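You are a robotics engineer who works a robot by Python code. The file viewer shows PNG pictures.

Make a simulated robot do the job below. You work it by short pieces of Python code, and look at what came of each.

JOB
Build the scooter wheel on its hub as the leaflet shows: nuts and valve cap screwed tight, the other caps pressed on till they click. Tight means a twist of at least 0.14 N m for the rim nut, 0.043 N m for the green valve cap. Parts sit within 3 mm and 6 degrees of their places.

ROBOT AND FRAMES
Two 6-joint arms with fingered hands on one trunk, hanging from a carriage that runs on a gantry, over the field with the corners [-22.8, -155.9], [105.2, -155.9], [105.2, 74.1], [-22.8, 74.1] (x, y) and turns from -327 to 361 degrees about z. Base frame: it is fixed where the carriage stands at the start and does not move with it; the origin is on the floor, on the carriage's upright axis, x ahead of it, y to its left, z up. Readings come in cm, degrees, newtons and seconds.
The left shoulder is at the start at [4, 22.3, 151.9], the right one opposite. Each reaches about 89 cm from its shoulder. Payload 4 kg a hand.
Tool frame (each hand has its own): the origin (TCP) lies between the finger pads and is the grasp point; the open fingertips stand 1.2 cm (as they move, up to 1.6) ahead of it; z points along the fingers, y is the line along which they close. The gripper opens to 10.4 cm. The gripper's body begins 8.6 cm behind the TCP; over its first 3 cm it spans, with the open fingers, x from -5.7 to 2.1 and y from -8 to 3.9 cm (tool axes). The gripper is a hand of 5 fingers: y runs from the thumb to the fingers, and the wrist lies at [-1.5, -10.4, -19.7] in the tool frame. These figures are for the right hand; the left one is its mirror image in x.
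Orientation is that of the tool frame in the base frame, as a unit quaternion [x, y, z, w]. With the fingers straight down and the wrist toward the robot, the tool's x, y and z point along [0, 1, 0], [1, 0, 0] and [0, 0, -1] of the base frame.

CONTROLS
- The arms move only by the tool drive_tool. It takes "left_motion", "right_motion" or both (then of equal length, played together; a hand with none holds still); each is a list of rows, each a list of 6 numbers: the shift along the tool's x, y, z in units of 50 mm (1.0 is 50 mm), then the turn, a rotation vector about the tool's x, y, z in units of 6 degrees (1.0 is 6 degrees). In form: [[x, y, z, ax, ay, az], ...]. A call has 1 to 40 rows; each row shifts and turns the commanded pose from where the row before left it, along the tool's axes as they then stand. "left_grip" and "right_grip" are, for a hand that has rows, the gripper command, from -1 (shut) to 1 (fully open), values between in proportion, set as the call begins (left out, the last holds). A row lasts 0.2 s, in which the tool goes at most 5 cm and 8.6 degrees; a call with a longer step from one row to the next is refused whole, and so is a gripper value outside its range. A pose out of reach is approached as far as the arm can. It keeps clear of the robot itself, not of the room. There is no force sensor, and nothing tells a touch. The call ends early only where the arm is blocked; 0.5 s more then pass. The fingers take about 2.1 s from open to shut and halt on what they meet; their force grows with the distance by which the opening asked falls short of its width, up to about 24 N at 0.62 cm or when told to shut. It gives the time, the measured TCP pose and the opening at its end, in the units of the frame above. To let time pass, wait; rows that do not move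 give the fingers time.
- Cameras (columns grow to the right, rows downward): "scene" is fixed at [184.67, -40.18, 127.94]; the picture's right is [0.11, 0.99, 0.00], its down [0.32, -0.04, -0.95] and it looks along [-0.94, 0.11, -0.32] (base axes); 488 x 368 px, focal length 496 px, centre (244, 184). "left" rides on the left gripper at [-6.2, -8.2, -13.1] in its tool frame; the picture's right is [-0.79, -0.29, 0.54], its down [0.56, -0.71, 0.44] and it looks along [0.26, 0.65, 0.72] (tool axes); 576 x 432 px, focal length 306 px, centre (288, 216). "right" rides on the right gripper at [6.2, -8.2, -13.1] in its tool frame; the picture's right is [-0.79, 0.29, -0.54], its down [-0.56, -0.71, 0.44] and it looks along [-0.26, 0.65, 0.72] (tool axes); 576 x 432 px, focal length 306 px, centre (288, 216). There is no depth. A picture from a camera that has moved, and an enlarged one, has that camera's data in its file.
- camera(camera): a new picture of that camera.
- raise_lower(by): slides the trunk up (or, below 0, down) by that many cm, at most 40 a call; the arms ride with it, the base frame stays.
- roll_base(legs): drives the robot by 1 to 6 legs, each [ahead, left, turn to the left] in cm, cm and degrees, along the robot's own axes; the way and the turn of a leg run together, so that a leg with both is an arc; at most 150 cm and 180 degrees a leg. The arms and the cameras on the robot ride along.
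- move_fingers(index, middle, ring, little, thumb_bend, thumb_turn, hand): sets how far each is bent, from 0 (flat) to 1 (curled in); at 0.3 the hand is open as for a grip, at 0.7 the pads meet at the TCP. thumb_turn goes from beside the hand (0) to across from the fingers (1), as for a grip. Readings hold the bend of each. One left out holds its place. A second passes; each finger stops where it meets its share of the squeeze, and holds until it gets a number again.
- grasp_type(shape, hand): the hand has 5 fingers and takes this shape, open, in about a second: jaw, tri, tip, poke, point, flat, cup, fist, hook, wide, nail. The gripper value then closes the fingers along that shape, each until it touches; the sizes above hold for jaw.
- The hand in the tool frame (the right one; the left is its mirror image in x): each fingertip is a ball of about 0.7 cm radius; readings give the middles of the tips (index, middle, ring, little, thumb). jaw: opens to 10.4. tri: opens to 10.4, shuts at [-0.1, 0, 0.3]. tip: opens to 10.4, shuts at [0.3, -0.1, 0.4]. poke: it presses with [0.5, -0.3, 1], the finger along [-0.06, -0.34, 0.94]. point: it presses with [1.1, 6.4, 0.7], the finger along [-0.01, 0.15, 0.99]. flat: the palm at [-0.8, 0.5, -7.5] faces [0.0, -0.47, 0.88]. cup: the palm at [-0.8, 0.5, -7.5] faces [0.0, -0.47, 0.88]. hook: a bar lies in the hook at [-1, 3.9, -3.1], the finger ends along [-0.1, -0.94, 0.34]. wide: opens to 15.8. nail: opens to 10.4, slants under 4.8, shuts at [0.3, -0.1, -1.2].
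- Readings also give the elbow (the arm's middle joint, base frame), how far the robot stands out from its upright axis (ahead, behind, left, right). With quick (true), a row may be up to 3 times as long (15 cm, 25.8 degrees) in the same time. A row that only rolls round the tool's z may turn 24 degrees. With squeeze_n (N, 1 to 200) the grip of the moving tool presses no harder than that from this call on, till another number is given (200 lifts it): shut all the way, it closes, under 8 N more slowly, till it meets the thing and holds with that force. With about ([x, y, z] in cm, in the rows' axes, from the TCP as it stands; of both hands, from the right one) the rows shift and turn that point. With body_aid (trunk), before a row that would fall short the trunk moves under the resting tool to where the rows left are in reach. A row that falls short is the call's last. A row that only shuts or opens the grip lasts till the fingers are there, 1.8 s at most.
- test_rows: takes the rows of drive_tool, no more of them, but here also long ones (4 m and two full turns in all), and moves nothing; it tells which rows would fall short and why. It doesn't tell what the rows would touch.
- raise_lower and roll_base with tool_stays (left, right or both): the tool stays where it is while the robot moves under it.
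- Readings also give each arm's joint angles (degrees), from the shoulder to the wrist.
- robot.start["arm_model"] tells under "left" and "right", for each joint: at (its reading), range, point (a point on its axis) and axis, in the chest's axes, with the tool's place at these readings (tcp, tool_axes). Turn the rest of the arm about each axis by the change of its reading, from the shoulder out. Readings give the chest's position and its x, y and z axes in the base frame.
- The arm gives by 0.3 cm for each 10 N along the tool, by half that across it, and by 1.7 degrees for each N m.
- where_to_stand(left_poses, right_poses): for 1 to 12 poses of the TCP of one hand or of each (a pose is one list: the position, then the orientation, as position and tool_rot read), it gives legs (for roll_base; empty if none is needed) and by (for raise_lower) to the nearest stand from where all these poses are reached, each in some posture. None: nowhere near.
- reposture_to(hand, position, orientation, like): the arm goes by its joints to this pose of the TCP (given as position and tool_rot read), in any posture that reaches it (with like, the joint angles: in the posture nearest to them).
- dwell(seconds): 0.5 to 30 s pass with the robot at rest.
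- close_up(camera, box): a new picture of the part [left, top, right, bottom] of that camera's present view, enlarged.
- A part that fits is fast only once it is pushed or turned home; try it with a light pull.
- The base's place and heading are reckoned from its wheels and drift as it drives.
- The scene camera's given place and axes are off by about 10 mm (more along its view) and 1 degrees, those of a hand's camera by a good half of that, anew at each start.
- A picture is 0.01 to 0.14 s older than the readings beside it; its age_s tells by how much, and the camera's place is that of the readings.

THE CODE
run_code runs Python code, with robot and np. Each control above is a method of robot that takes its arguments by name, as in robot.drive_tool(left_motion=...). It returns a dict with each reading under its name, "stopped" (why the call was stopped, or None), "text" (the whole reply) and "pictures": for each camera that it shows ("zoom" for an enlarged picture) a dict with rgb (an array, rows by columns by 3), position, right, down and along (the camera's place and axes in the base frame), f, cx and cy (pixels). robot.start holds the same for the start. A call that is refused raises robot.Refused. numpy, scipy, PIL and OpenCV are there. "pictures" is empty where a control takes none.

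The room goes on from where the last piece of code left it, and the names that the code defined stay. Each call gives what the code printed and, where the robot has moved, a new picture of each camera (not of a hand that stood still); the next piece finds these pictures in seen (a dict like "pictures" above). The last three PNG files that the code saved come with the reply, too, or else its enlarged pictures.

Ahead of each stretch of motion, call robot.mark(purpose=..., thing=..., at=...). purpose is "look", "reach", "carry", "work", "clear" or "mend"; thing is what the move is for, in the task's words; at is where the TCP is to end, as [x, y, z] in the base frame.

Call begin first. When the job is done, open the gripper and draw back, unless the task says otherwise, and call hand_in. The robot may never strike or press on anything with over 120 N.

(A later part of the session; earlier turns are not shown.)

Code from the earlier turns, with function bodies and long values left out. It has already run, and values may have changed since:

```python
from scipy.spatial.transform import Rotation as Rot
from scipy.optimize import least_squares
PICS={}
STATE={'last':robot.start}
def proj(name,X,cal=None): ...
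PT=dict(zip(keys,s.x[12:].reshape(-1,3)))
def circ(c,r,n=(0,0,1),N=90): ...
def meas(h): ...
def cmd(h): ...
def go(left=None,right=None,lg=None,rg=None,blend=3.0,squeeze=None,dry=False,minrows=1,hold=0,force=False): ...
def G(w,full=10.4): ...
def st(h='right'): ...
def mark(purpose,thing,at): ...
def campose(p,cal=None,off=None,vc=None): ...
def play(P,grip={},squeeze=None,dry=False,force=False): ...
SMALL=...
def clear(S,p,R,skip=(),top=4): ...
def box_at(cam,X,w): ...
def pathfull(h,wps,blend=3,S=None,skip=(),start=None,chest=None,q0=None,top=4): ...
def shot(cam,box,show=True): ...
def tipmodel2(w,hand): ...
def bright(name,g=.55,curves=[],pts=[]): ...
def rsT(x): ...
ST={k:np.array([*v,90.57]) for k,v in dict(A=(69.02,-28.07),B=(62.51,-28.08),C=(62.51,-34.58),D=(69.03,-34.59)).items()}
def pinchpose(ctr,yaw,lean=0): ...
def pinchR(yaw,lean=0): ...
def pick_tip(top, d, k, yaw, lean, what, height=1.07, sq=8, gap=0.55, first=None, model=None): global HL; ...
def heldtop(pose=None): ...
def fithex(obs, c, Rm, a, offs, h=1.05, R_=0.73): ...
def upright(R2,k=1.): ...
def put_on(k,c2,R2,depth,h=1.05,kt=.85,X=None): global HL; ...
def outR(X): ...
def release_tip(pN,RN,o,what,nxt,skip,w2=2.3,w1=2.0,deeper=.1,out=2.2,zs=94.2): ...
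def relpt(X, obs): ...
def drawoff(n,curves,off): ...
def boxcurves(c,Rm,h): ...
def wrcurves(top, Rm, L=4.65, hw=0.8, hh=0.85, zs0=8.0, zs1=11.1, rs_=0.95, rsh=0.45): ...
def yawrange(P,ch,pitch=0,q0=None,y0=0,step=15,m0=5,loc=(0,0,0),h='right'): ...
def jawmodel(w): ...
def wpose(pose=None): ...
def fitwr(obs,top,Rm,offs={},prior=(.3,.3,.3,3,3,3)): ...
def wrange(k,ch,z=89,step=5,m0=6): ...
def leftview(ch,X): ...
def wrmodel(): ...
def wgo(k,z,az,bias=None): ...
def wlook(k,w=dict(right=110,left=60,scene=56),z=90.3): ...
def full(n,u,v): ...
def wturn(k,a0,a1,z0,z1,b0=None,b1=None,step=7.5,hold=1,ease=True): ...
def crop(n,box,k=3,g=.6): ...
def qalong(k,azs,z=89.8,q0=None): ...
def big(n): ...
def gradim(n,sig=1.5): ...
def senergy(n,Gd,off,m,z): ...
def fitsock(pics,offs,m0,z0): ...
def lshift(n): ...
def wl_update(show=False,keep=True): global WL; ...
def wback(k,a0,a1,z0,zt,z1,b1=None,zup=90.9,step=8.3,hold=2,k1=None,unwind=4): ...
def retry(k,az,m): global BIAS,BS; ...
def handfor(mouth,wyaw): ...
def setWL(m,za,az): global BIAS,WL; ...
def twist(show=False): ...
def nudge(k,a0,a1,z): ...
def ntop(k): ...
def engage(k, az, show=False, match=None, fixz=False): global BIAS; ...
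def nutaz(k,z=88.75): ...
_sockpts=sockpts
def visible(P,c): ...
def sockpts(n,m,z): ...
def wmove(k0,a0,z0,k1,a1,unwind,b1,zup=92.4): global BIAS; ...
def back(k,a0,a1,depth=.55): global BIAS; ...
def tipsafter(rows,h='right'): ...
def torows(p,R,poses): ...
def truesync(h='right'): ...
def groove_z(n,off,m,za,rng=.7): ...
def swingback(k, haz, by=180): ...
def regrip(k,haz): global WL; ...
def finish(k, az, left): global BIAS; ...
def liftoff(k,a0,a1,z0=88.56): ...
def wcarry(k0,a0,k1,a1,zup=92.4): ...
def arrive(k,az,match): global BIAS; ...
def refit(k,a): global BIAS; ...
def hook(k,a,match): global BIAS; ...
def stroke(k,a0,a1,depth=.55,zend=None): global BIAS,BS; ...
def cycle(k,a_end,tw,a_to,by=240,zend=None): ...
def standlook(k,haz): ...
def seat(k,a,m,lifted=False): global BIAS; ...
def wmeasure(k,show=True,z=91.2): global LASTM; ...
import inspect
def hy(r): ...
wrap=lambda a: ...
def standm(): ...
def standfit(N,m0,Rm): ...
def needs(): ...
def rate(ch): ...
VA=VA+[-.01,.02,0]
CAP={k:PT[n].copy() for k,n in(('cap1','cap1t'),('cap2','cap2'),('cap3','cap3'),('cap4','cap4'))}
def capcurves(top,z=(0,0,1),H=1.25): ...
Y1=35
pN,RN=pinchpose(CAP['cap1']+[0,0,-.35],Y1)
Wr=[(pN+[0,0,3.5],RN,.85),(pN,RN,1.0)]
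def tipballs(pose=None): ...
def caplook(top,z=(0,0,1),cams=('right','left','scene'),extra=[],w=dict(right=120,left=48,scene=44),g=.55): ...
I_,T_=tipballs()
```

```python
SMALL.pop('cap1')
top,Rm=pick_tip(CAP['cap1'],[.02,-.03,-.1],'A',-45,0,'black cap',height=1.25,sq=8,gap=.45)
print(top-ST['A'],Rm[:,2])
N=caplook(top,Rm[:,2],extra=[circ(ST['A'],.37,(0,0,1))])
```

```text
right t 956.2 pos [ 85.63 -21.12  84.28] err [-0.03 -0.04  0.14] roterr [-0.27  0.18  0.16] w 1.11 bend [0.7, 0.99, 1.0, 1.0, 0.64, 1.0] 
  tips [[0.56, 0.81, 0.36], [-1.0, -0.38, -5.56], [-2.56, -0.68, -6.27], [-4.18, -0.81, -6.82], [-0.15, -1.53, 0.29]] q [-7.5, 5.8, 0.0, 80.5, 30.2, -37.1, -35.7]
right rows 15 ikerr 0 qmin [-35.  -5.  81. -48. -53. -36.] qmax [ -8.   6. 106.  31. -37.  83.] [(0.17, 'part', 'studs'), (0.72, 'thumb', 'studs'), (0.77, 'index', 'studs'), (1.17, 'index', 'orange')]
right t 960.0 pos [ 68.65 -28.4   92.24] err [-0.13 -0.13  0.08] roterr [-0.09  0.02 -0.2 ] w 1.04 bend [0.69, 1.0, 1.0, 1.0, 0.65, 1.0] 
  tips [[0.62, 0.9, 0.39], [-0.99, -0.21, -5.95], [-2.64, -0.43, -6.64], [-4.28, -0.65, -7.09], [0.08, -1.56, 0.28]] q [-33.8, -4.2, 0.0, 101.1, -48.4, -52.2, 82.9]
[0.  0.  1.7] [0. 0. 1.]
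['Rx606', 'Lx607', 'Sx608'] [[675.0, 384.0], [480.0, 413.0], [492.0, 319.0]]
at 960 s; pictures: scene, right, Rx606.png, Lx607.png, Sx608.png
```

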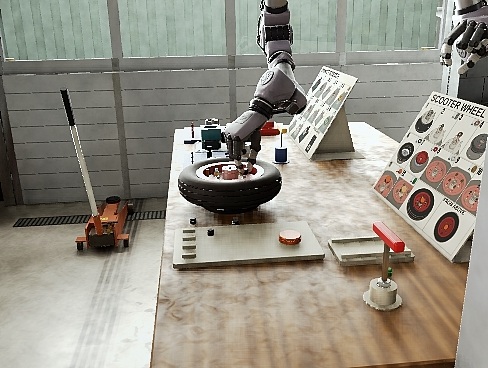

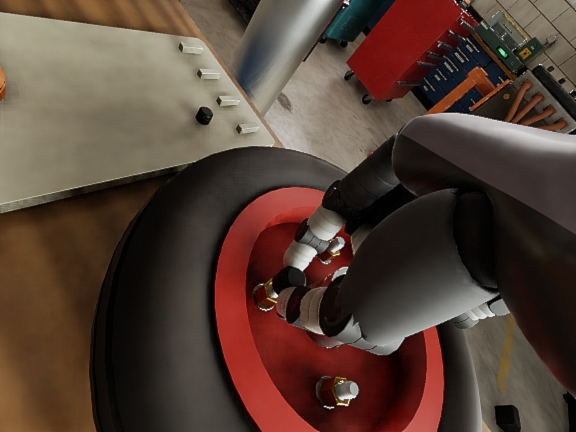

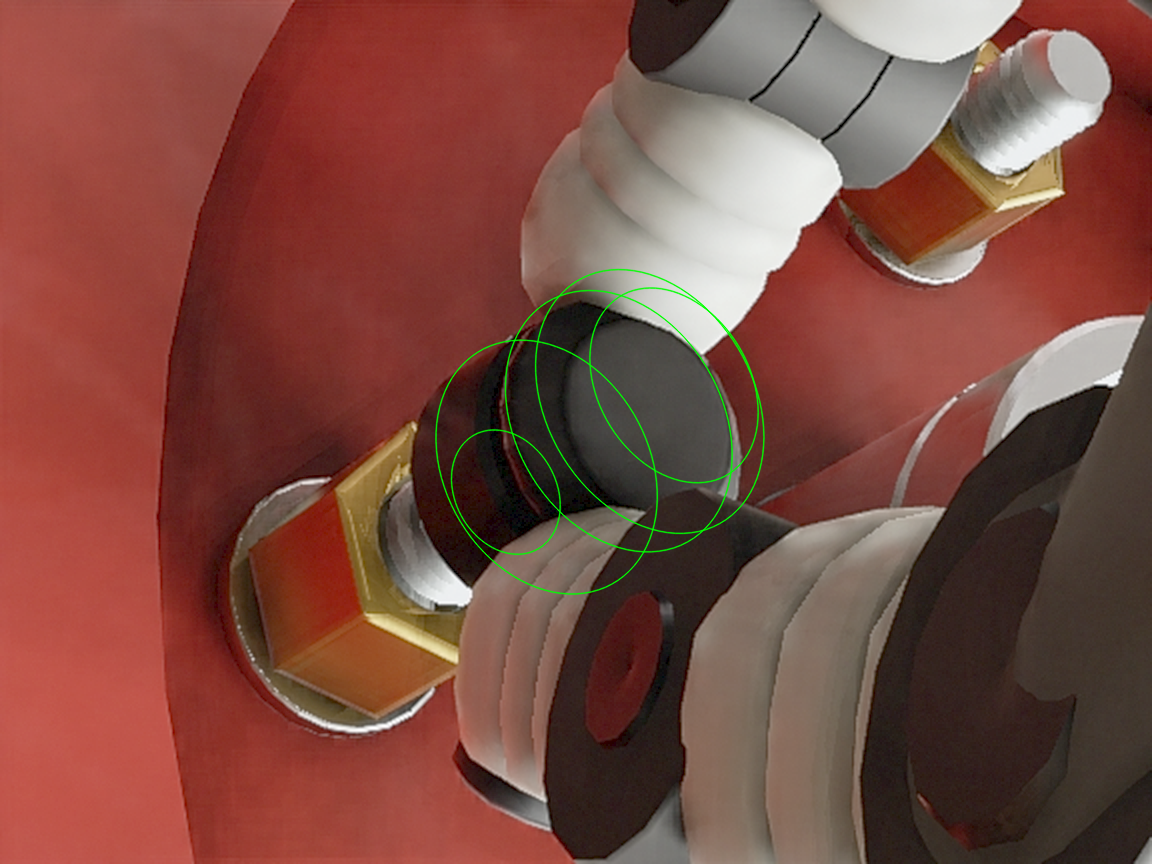

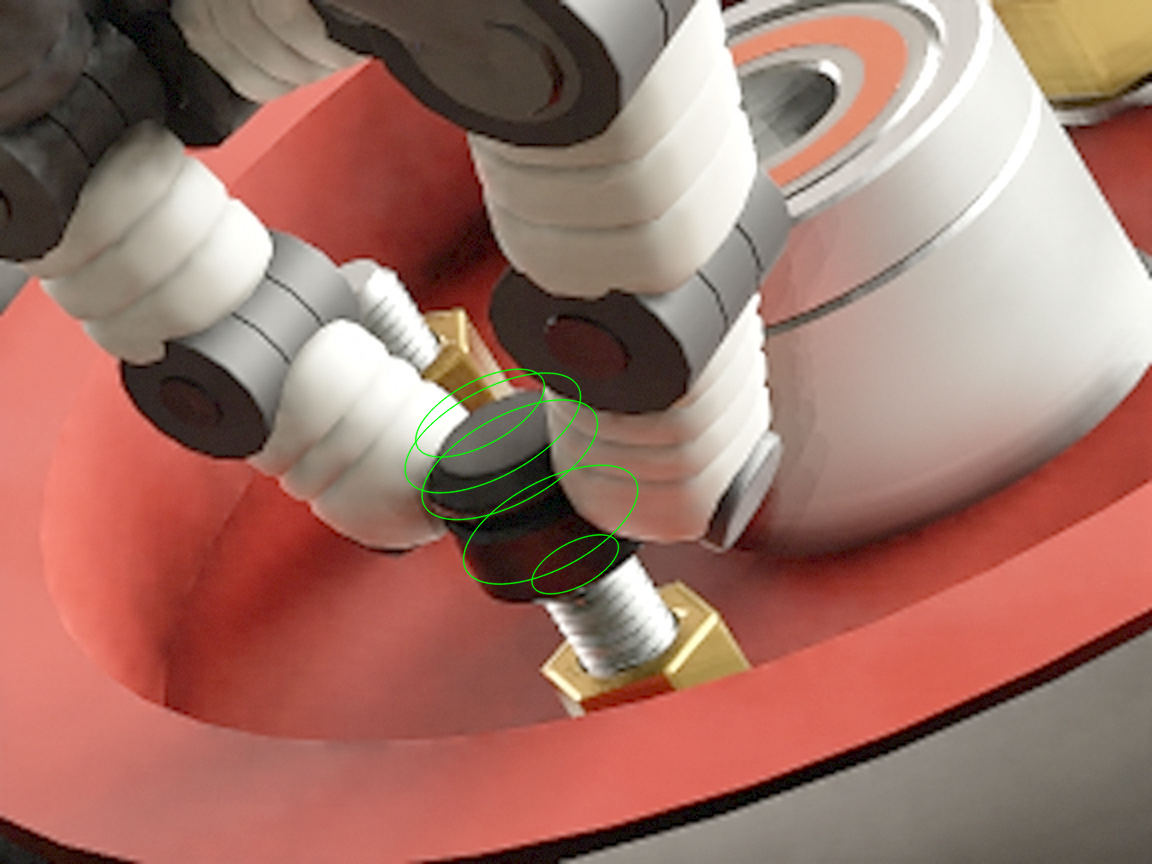

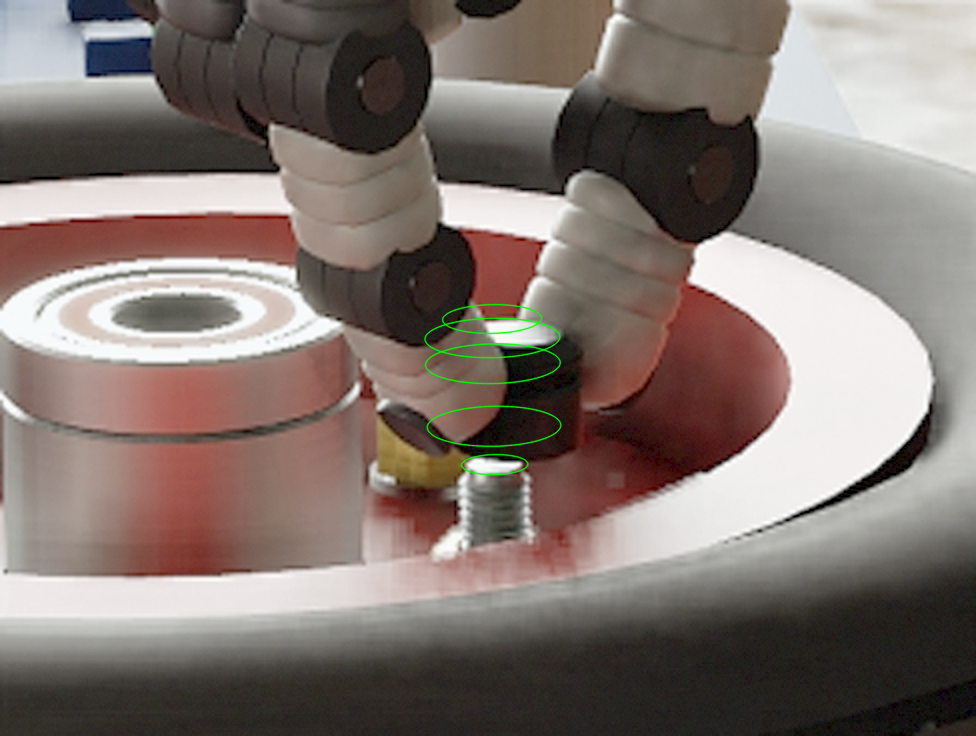

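```python
CC={'t':(0,.55),'c':(.24,.75),'s':(.52,.75),'b':(1.25,.745)}
def fitcap(obs,top0,z0,offs={},CC=CC,tp=6.):
    z0=np.array(z0,float)
    def ax(x): z=z0+np.r_[np.radians(x[3:5]),0]; return z/np.linalg.norm(z)
    def rs_(x):
        z=ax(x); t=top0+x[:3]; r=[]
        for n,k,pts in obs:
            s=np.linalg.norm(t-campose(PICS[n])[0])/(PICS[n]['f']*PICS[n]['scale']); o=offs.get(n,0)
            if k=='side':
                a=proj(n,t)+o; b=proj(n,t-z)+o; u=(b-a)/np.linalg.norm(b-a); nn=np.array([-u[1],u[0]])
                C0=proj(n,circ(t-z*CC['s'][0],CC['s'][1],z,181))+o; C1=proj(n,circ(t-z*CC['b'][0],CC['b'][1],z,181))+o
                for q in pts:
                    sg=np.sign((np.array(q)-a)@nn); A=C0[np.argmax(sg*C0@nn)];B=C1[np.argmax(sg*C1@nn)]; w=(B-A)/np.linalg.norm(B-A); d=np.array(q)-A; r.append((w[0]*d[1]-w[1]*d[0])*s/.02)
                continue
            C=proj(n,circ(t-z*CC[k][0],CC[k][1],z,361))+o
            for q in pts:
                i=min(np.argmin(((C-q)**2).sum(1)),359); w=C[i+1]-C[i]; w/=np.linalg.norm(w); d=np.array(q)-C[i]; r.append((w[0]*d[1]-w[1]*d[0])*s/.02)
        return np.r_[r,x[:3]/.5,x[3:]/tp]
    s=least_squares(rs_,np.zeros(5),loss='soft_l1',diff_step=None,x_scale=[.1,.1,.1,2,2]); t=top0+s.x[:3]; z=ax(s.x)
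    sd=np.sqrt(np.diag(np.linalg.inv(s.jac.T@s.jac)))
    print('top',t.round(2),'tilt',np.degrees(z[:2]).round(1),'sd',sd.round(2),'rms',np.sqrt(np.mean(s.fun[:-5]**2)).round(2))
    for n in dict.fromkeys(o[0] for o in obs):
        drawoff(n,[circ(t-z*d,r,z) for d,r in CC.values()],offs.get(n,0))
    return t,z
def axR(z): return Rot.from_rotvec(np.cross([0,0,1],z)).as_matrix()
nR,nL,nS=N
offs={nR:np.array([1074,68])-proj(nR,ST['D']),nS:np.array([495,466])-proj(nS,ST['A'])}
print(offs,proj(nL,ST['D']),proj(nL,ST['A']-[0,0,.93]),proj(nR,ST['A']-[0,0,.93]))
obs=[(nR,'t',[(567,400),(585,455),(625,318),(700,358),(733,440),(580,340)]),(nR,'b',[(413,450),(420,510),(445,555),(470,585),(428,400)]),(nR,'s',[(478,430),(490,495),(492,372)]),(nR,'side',[(480,353)]),
(nL,'t',[(438,462),(460,478),(500,468),(480,410),(525,393)]),(nL,'b',[(490,592),(510,602),(545,600),(590,587),(630,558)]),(nL,'side',[(465,560)]),
(nS,'t',[(515,319),(560,333),(520,347)]),(nS,'b',[(520,461),(560,455),(490,458)]),(nS,'side',[(580,420),(581,400)])]
t,z=fitcap(obs,top+[-.1,.15,-.15],Rm[:,2],offs); print(t-z*1.25-ST['A'])
```

```text
{'Rx606': array([10.1 , -3.95]), 'Sx608': array([0.21, 1.38])} [348.36 286.5 ] [626.53 645.91] [423.4 544.4]
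top [ 68.96 -27.85  92.11] tilt [-0.3 -0.2] sd [0.01 0.01 0.01 0.83 0.87] rms 0.92
[-0.03  0.21  0.29]
at 960 s; pictures: Rx606.png, Lx607.png, Sx608.png
```

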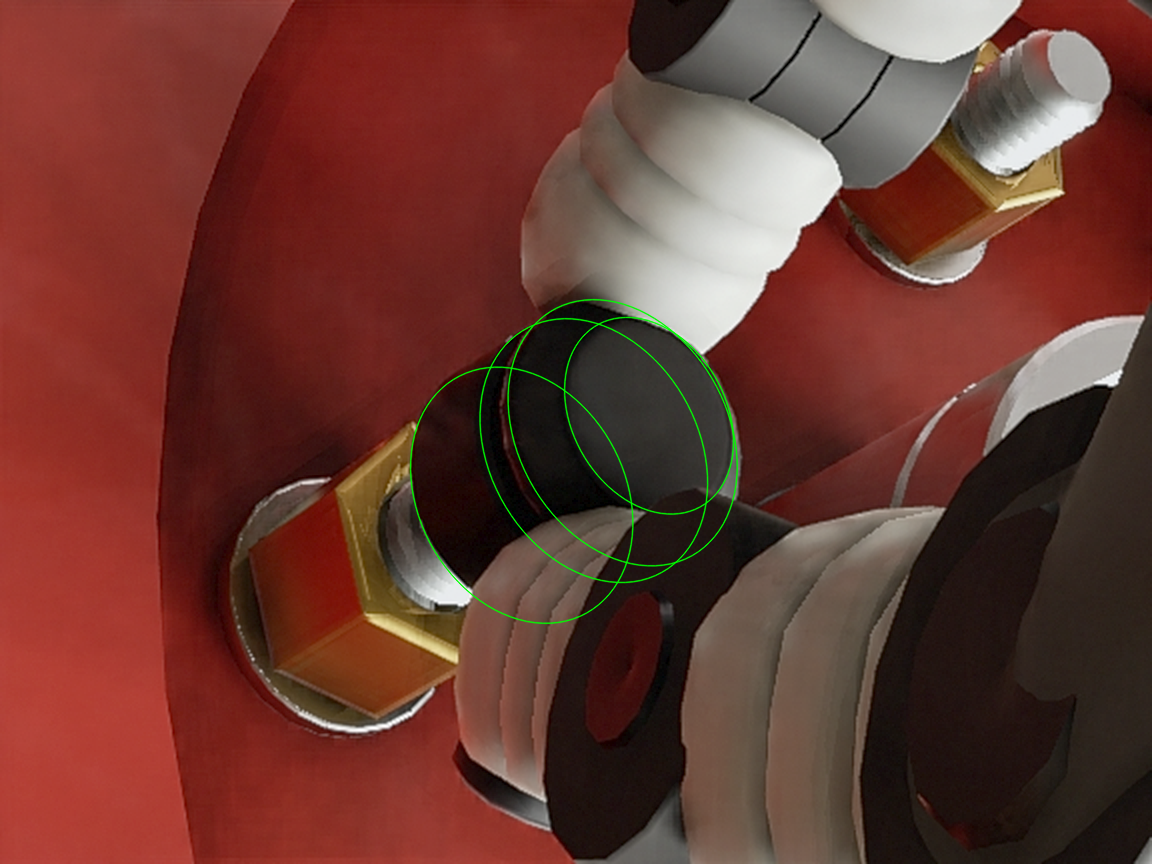

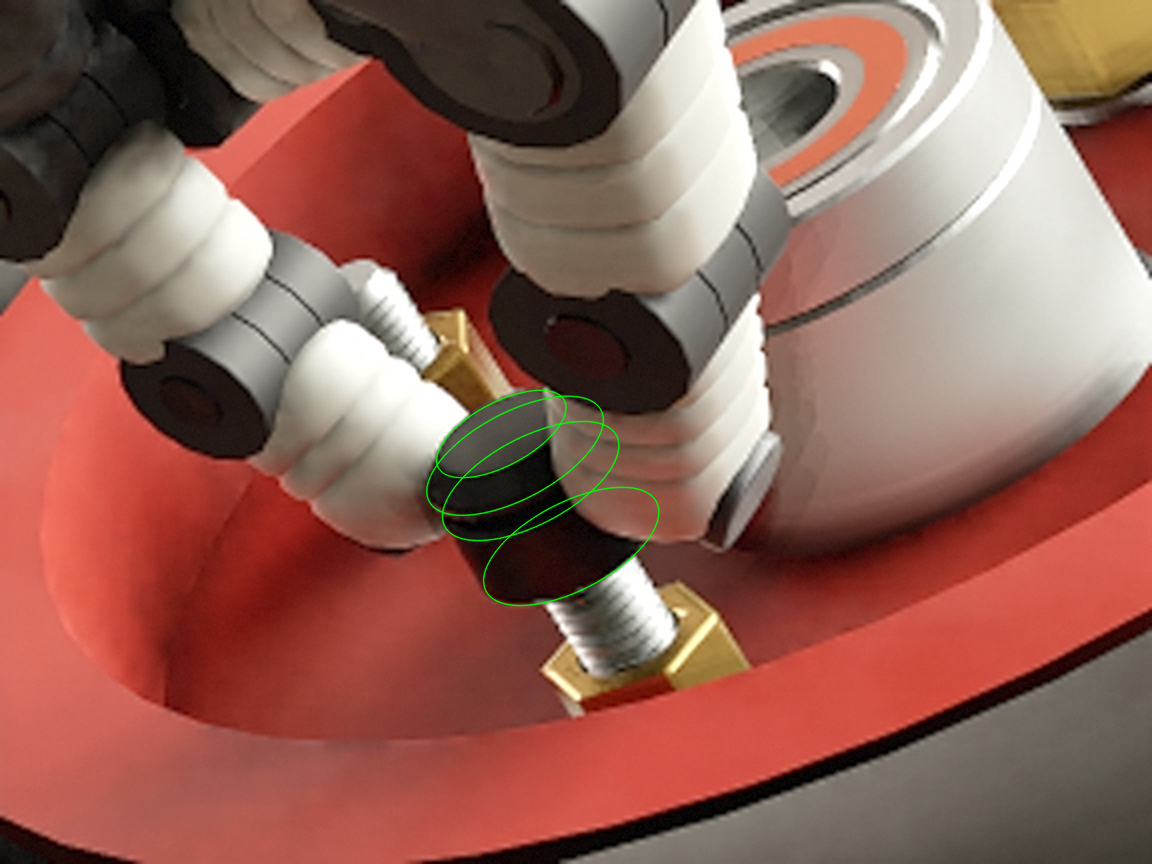

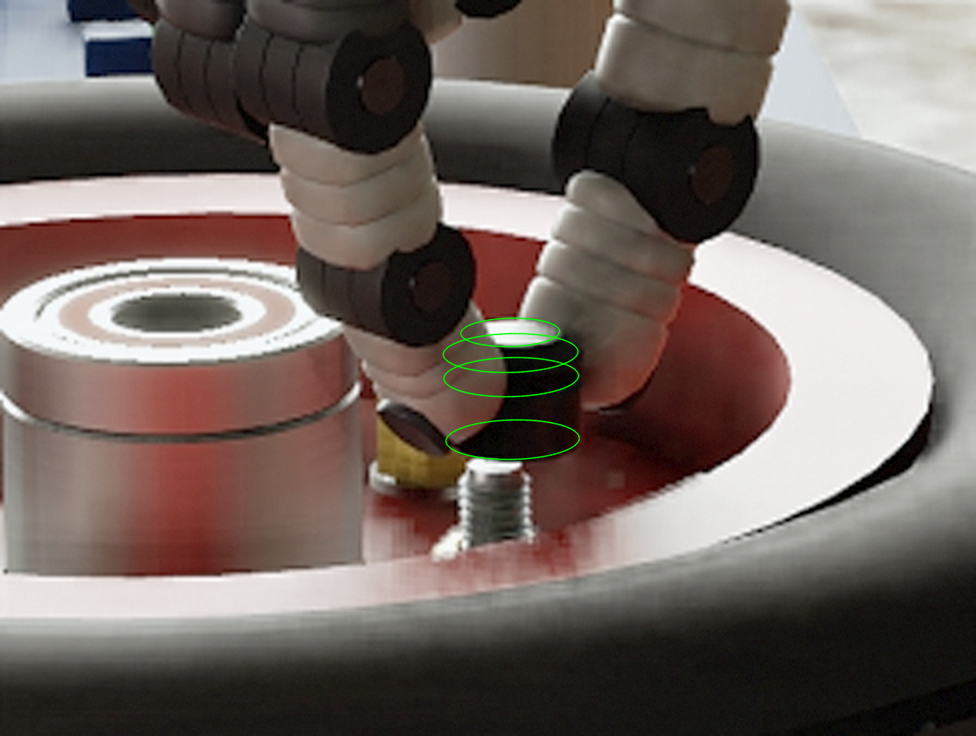

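```python
top,Rm=put_on('A',t,axR(z),.4,h=1.25,kt=.5)
print(top-ST['A']); N=caplook(top,Rm[:,2],extra=[circ(ST['A']-[0,0,.93],.4,(0,0,1))])
```

```text
right t 961.0 pos [ 68.86 -28.49  91.42] err [ 0.04 -0.01 -0.05] roterr [ 0.03 -0.15 -0.09] w 1.04 bend [0.69, 1.0, 1.0, 1.0, 0.65, 1.0] 
  tips [[0.62, 0.9, 0.39], [-0.99, -0.21, -5.95], [-2.64, -0.43, -6.64], [-4.28, -0.65, -7.09], [-0.06, -1.47, 0.25]] q [-33.3, -3.6, 0.0, 99.4, -48.6, -51.5, 84.1]
[-0.   -0.    0.85]
['Rx609', 'Lx610', 'Sx611'] [[647.0, 372.0], [480.0, 416.0], [493.0, 325.0]]
at 961 s; pictures: scene, right, Rx609.png, Lx610.png, Sx611.png
```

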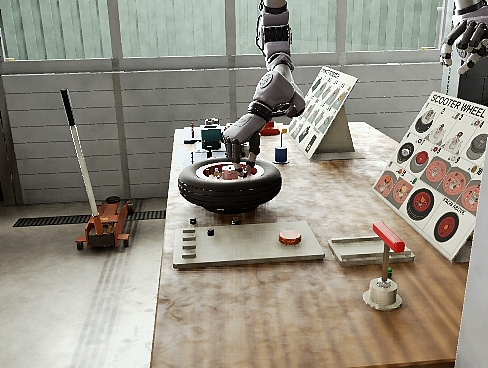

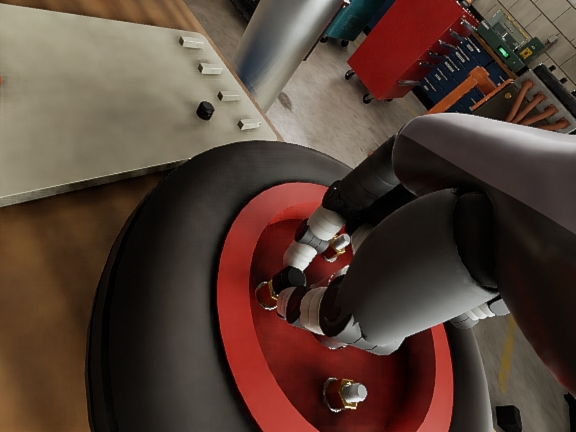

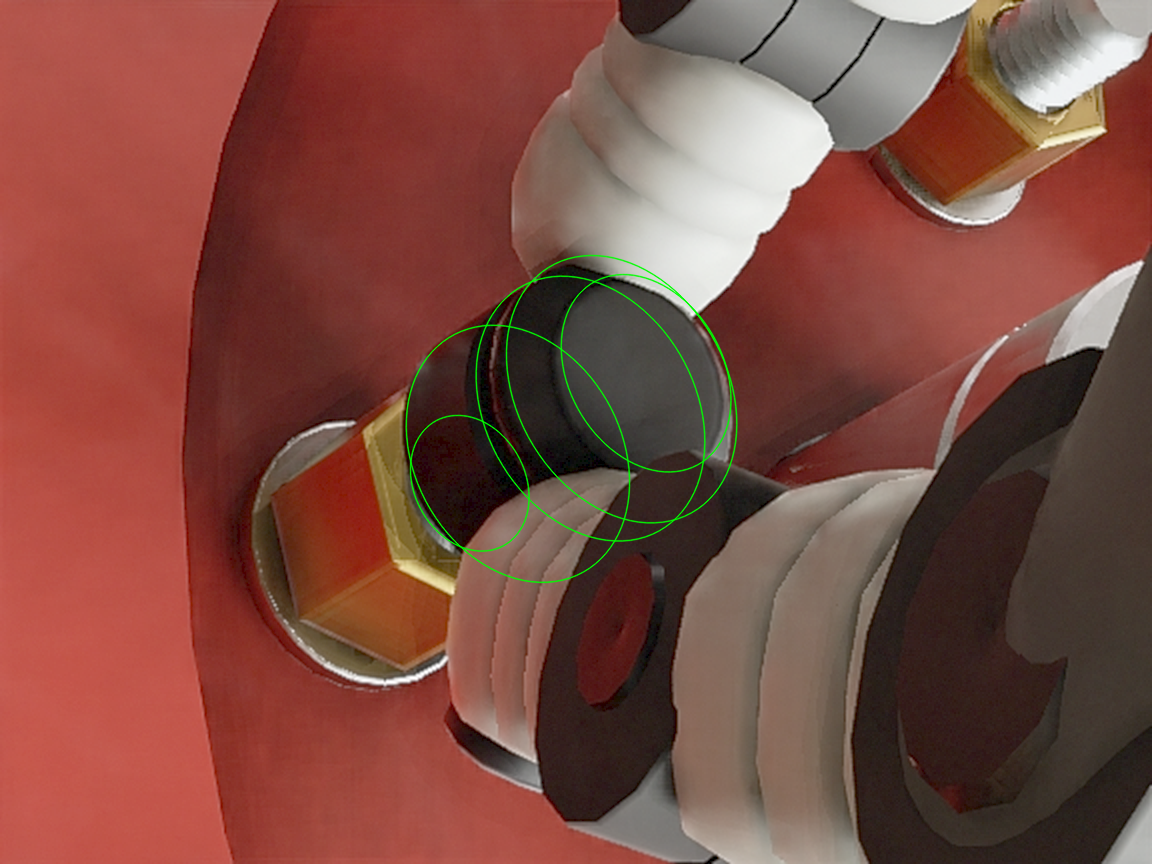

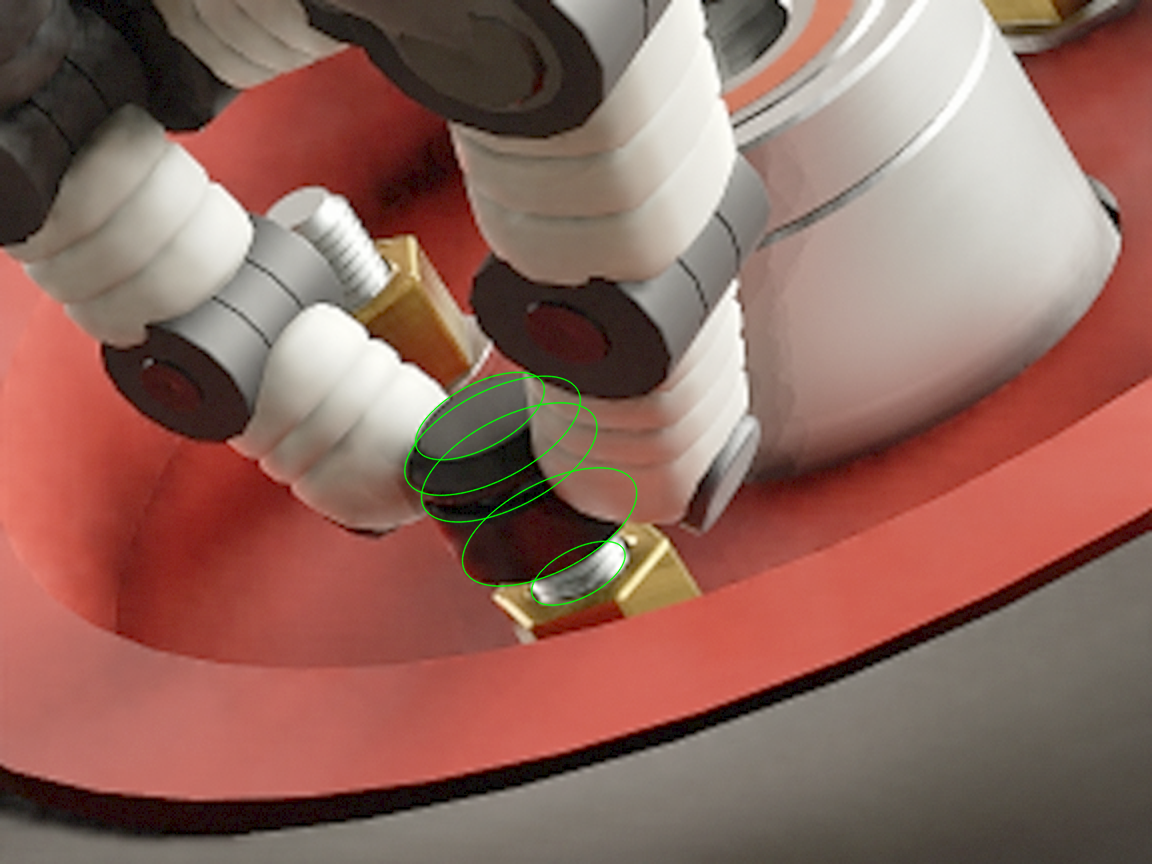

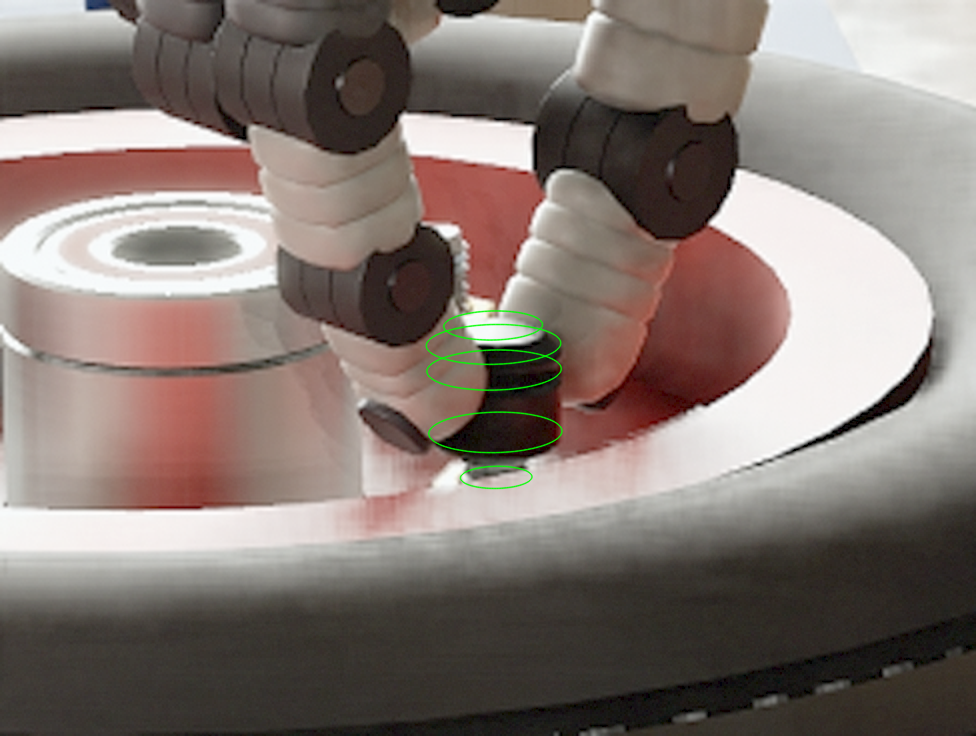

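```python
pc,Rc=cmd('right'); mark('work','black cap',pc+[0,0,-.7])
play({'right':[(pc+[0,0,-d],Rc) for d in (0.03,.13,.26,.39,.5,.6,.68,.68)]},{'right':-1},squeeze=20); st('right')
top=np.r_[ST['A'][:2],91.02]; N=caplook(top,(0,0,1),extra=[circ(ST['A']-[0,0,.93],.4,(0,0,1))])
```

```text
right t 962.8 pos [ 68.79 -28.49  90.96] err [-0.03 -0.01  0.17] roterr [ 0.03 -0.15 -0.2 ] w 0.68 bend [0.7, 1.0, 1.0, 1.0, 0.65, 1.0] 
  tips [[0.6, 0.8, 0.42], [-0.99, -0.21, -5.95], [-2.64, -0.43, -6.64], [-4.28, -0.65, -7.09], [-0.22, -1.22, 0.15]] q [-33.1, -3.4, 0.0, 98.4, -48.9, -51.0, 85.1]
['Rx612', 'Lx613', 'Sx614'] [[644.0, 382.0], [476.0, 404.0], [494.0, 315.0]]
at 963 s; pictures: scene, right, Rx612.png, Lx613.png, Sx614.png
```

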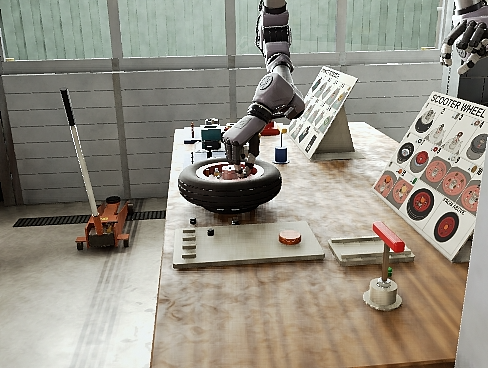

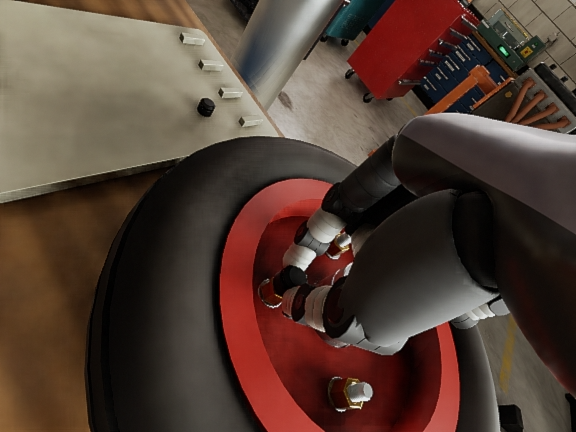

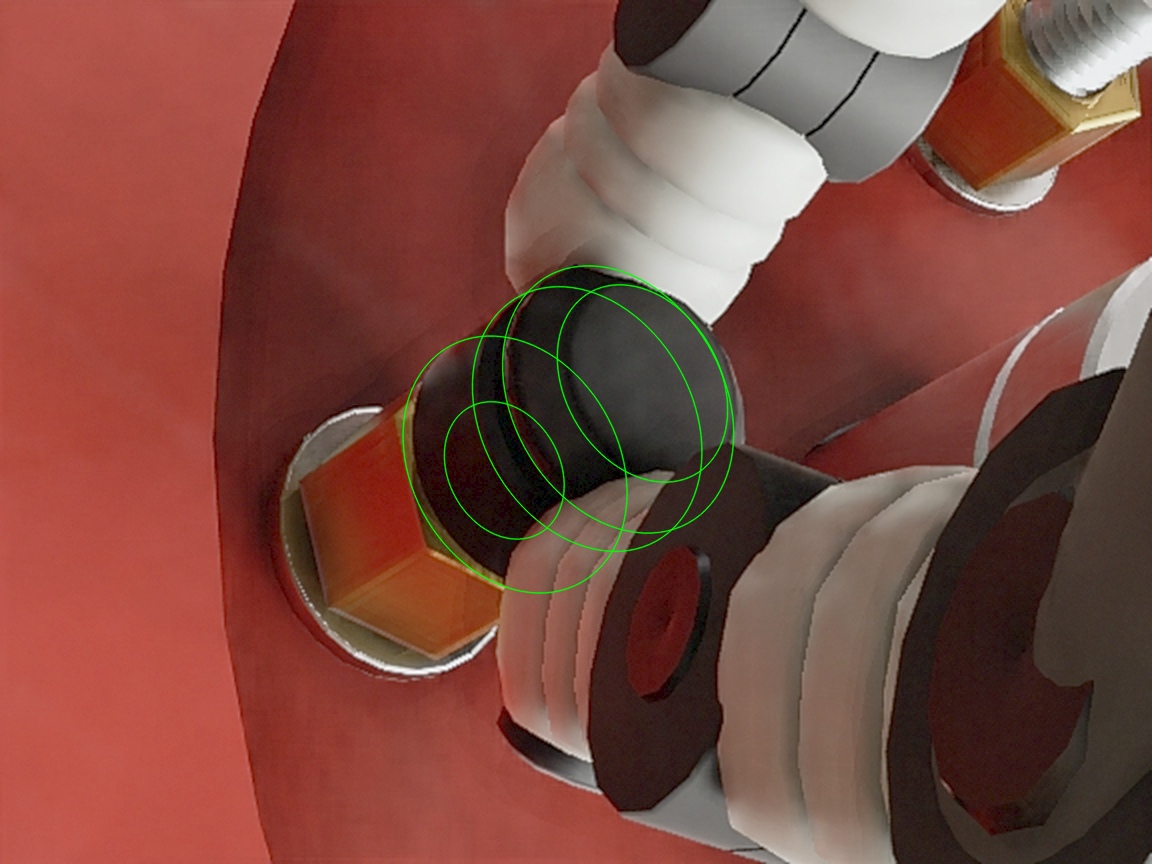

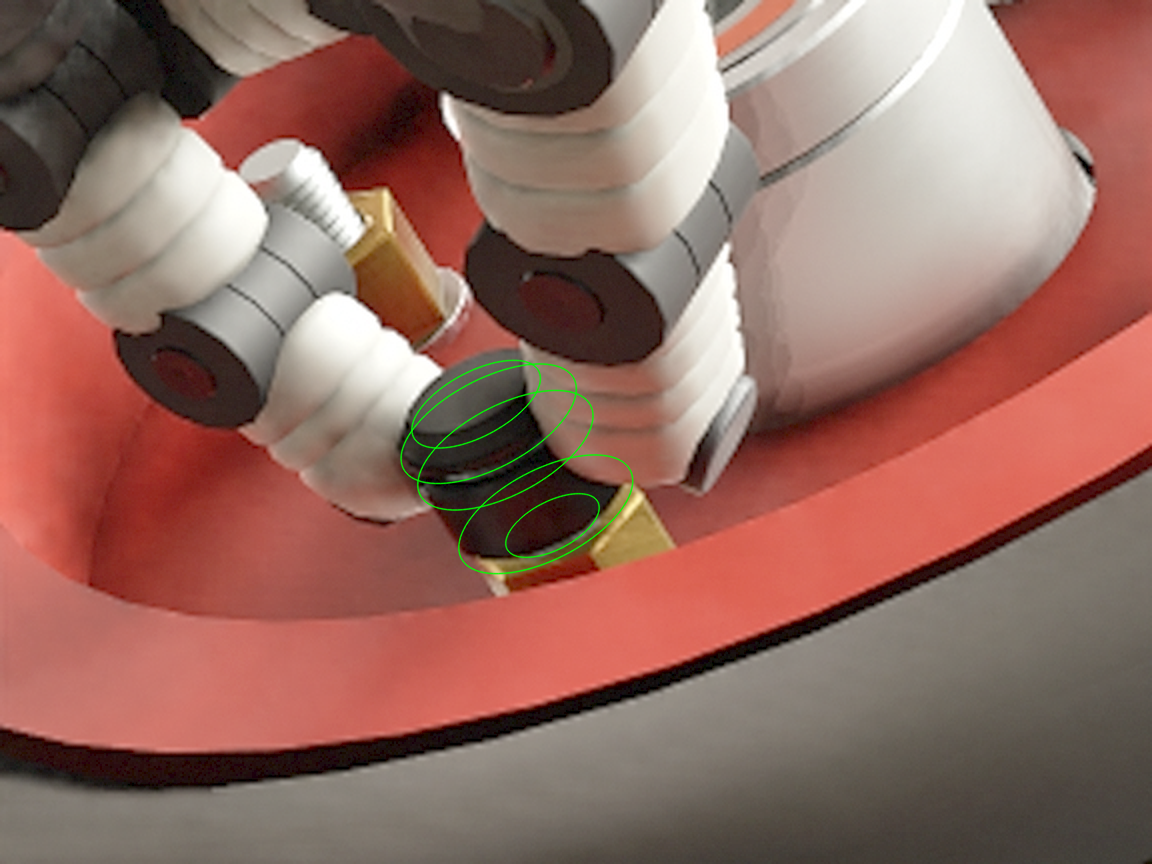

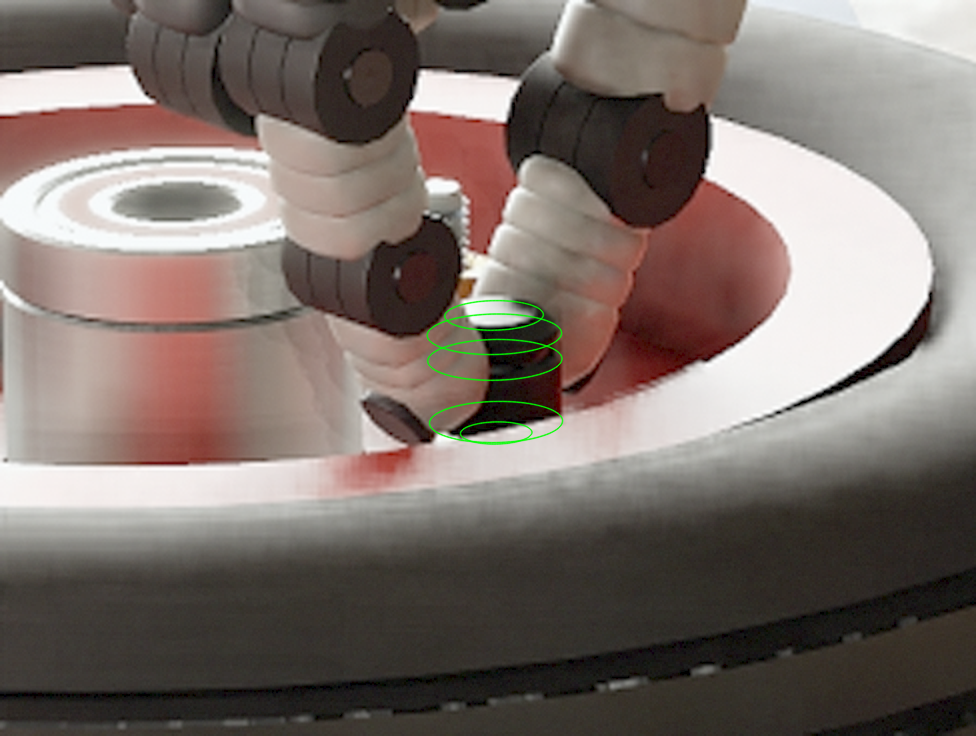

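```python
N0=N
pc,Rc=cmd('right')
play({'right':[(pc+[0,0,-d],Rc) for d in (.08,.16,.2,.2)]}); st('right')
N=caplook(top,(0,0,1),extra=[circ(ST['A']-[0,0,.93],.4,(0,0,1))])
```

```text
right t 963.7 pos [ 68.77 -28.52  90.92] err [-0.05 -0.04  0.33] roterr [ 0.03 -0.15 -0.2 ] w 0.68 bend [0.7, 1.0, 1.0, 1.0, 0.65, 1.0] 
  tips [[0.55, 0.7, 0.38], [-0.99, -0.21, -5.95], [-2.64, -0.43, -6.64], [-4.28, -0.65, -7.09], [-0.06, -1.35, 0.34]] q [-33.1, -3.3, 0.0, 98.3, -48.9, -50.9, 85.1]
['Rx615', 'Lx616', 'Sx617'] [[642.0, 378.0], [477.0, 405.0], [494.0, 315.0]]
at 964 s; pictures: scene, Rx615.png, Lx616.png, Sx617.png
```

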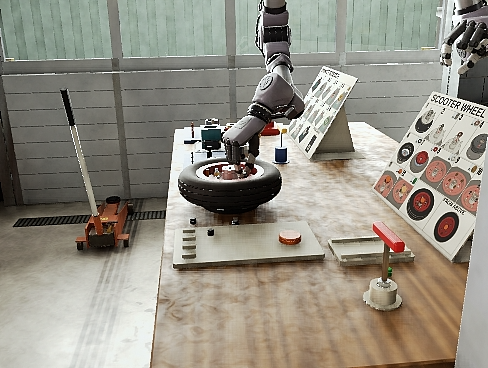

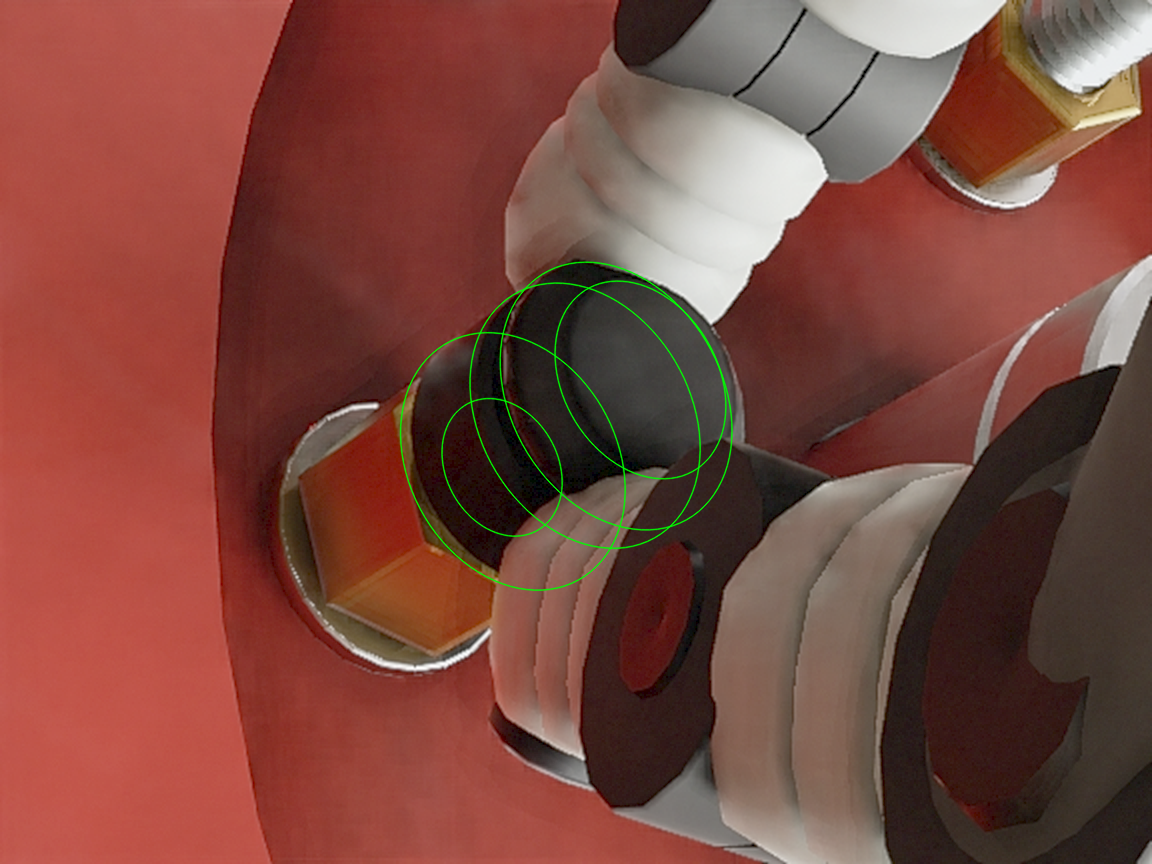

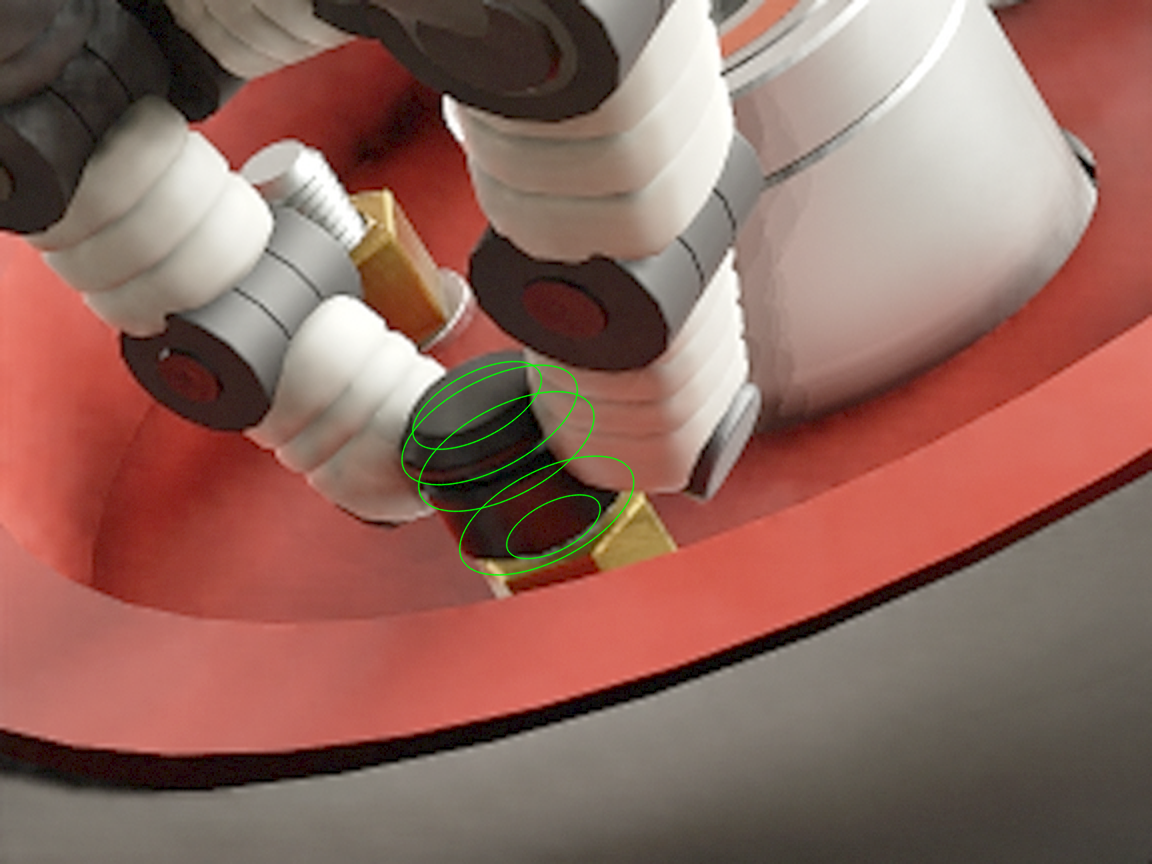

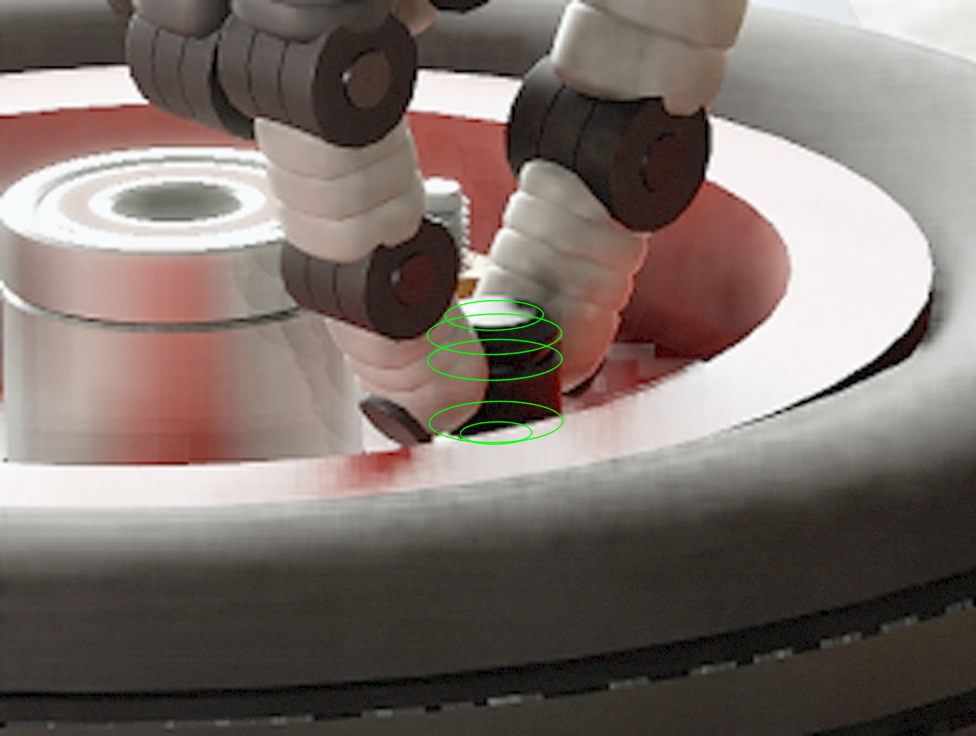

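```python
pc,Rc=cmd('right')
play({'right':[(pc+[0,0,d],Rc) for d in (.15,.3,.33,.36,.46,.58,.7,.7)]},{'right':-1},squeeze=2.5); st('right')
N=caplook(top,(0,0,1),extra=[circ(ST['A']-[0,0,.93],.4,(0,0,1))])
```

```text
right t 965.4 pos [ 68.74 -28.52  91.24] err [-0.08 -0.04 -0.05] roterr [ 0.03 -0.15 -0.09] w 0.8 bend [0.67, 0.97, 0.99, 1.0, 0.65, 1.0] 
  tips [[0.57, 1.03, 0.53], [-0.98, -0.25, -5.29], [-2.61, -0.68, -6.08], [-4.16, -0.92, -6.74], [0.11, -1.63, 0.27]] q [-33.4, -3.5, 0.0, 99.0, -48.7, -51.3, 84.5]
['Rx618', 'Lx619', 'Sx620'] [[645.0, 390.0], [478.0, 405.0], [494.0, 315.0]]
at 965 s; pictures: scene, Rx618.png, Lx619.png, Sx620.png
```

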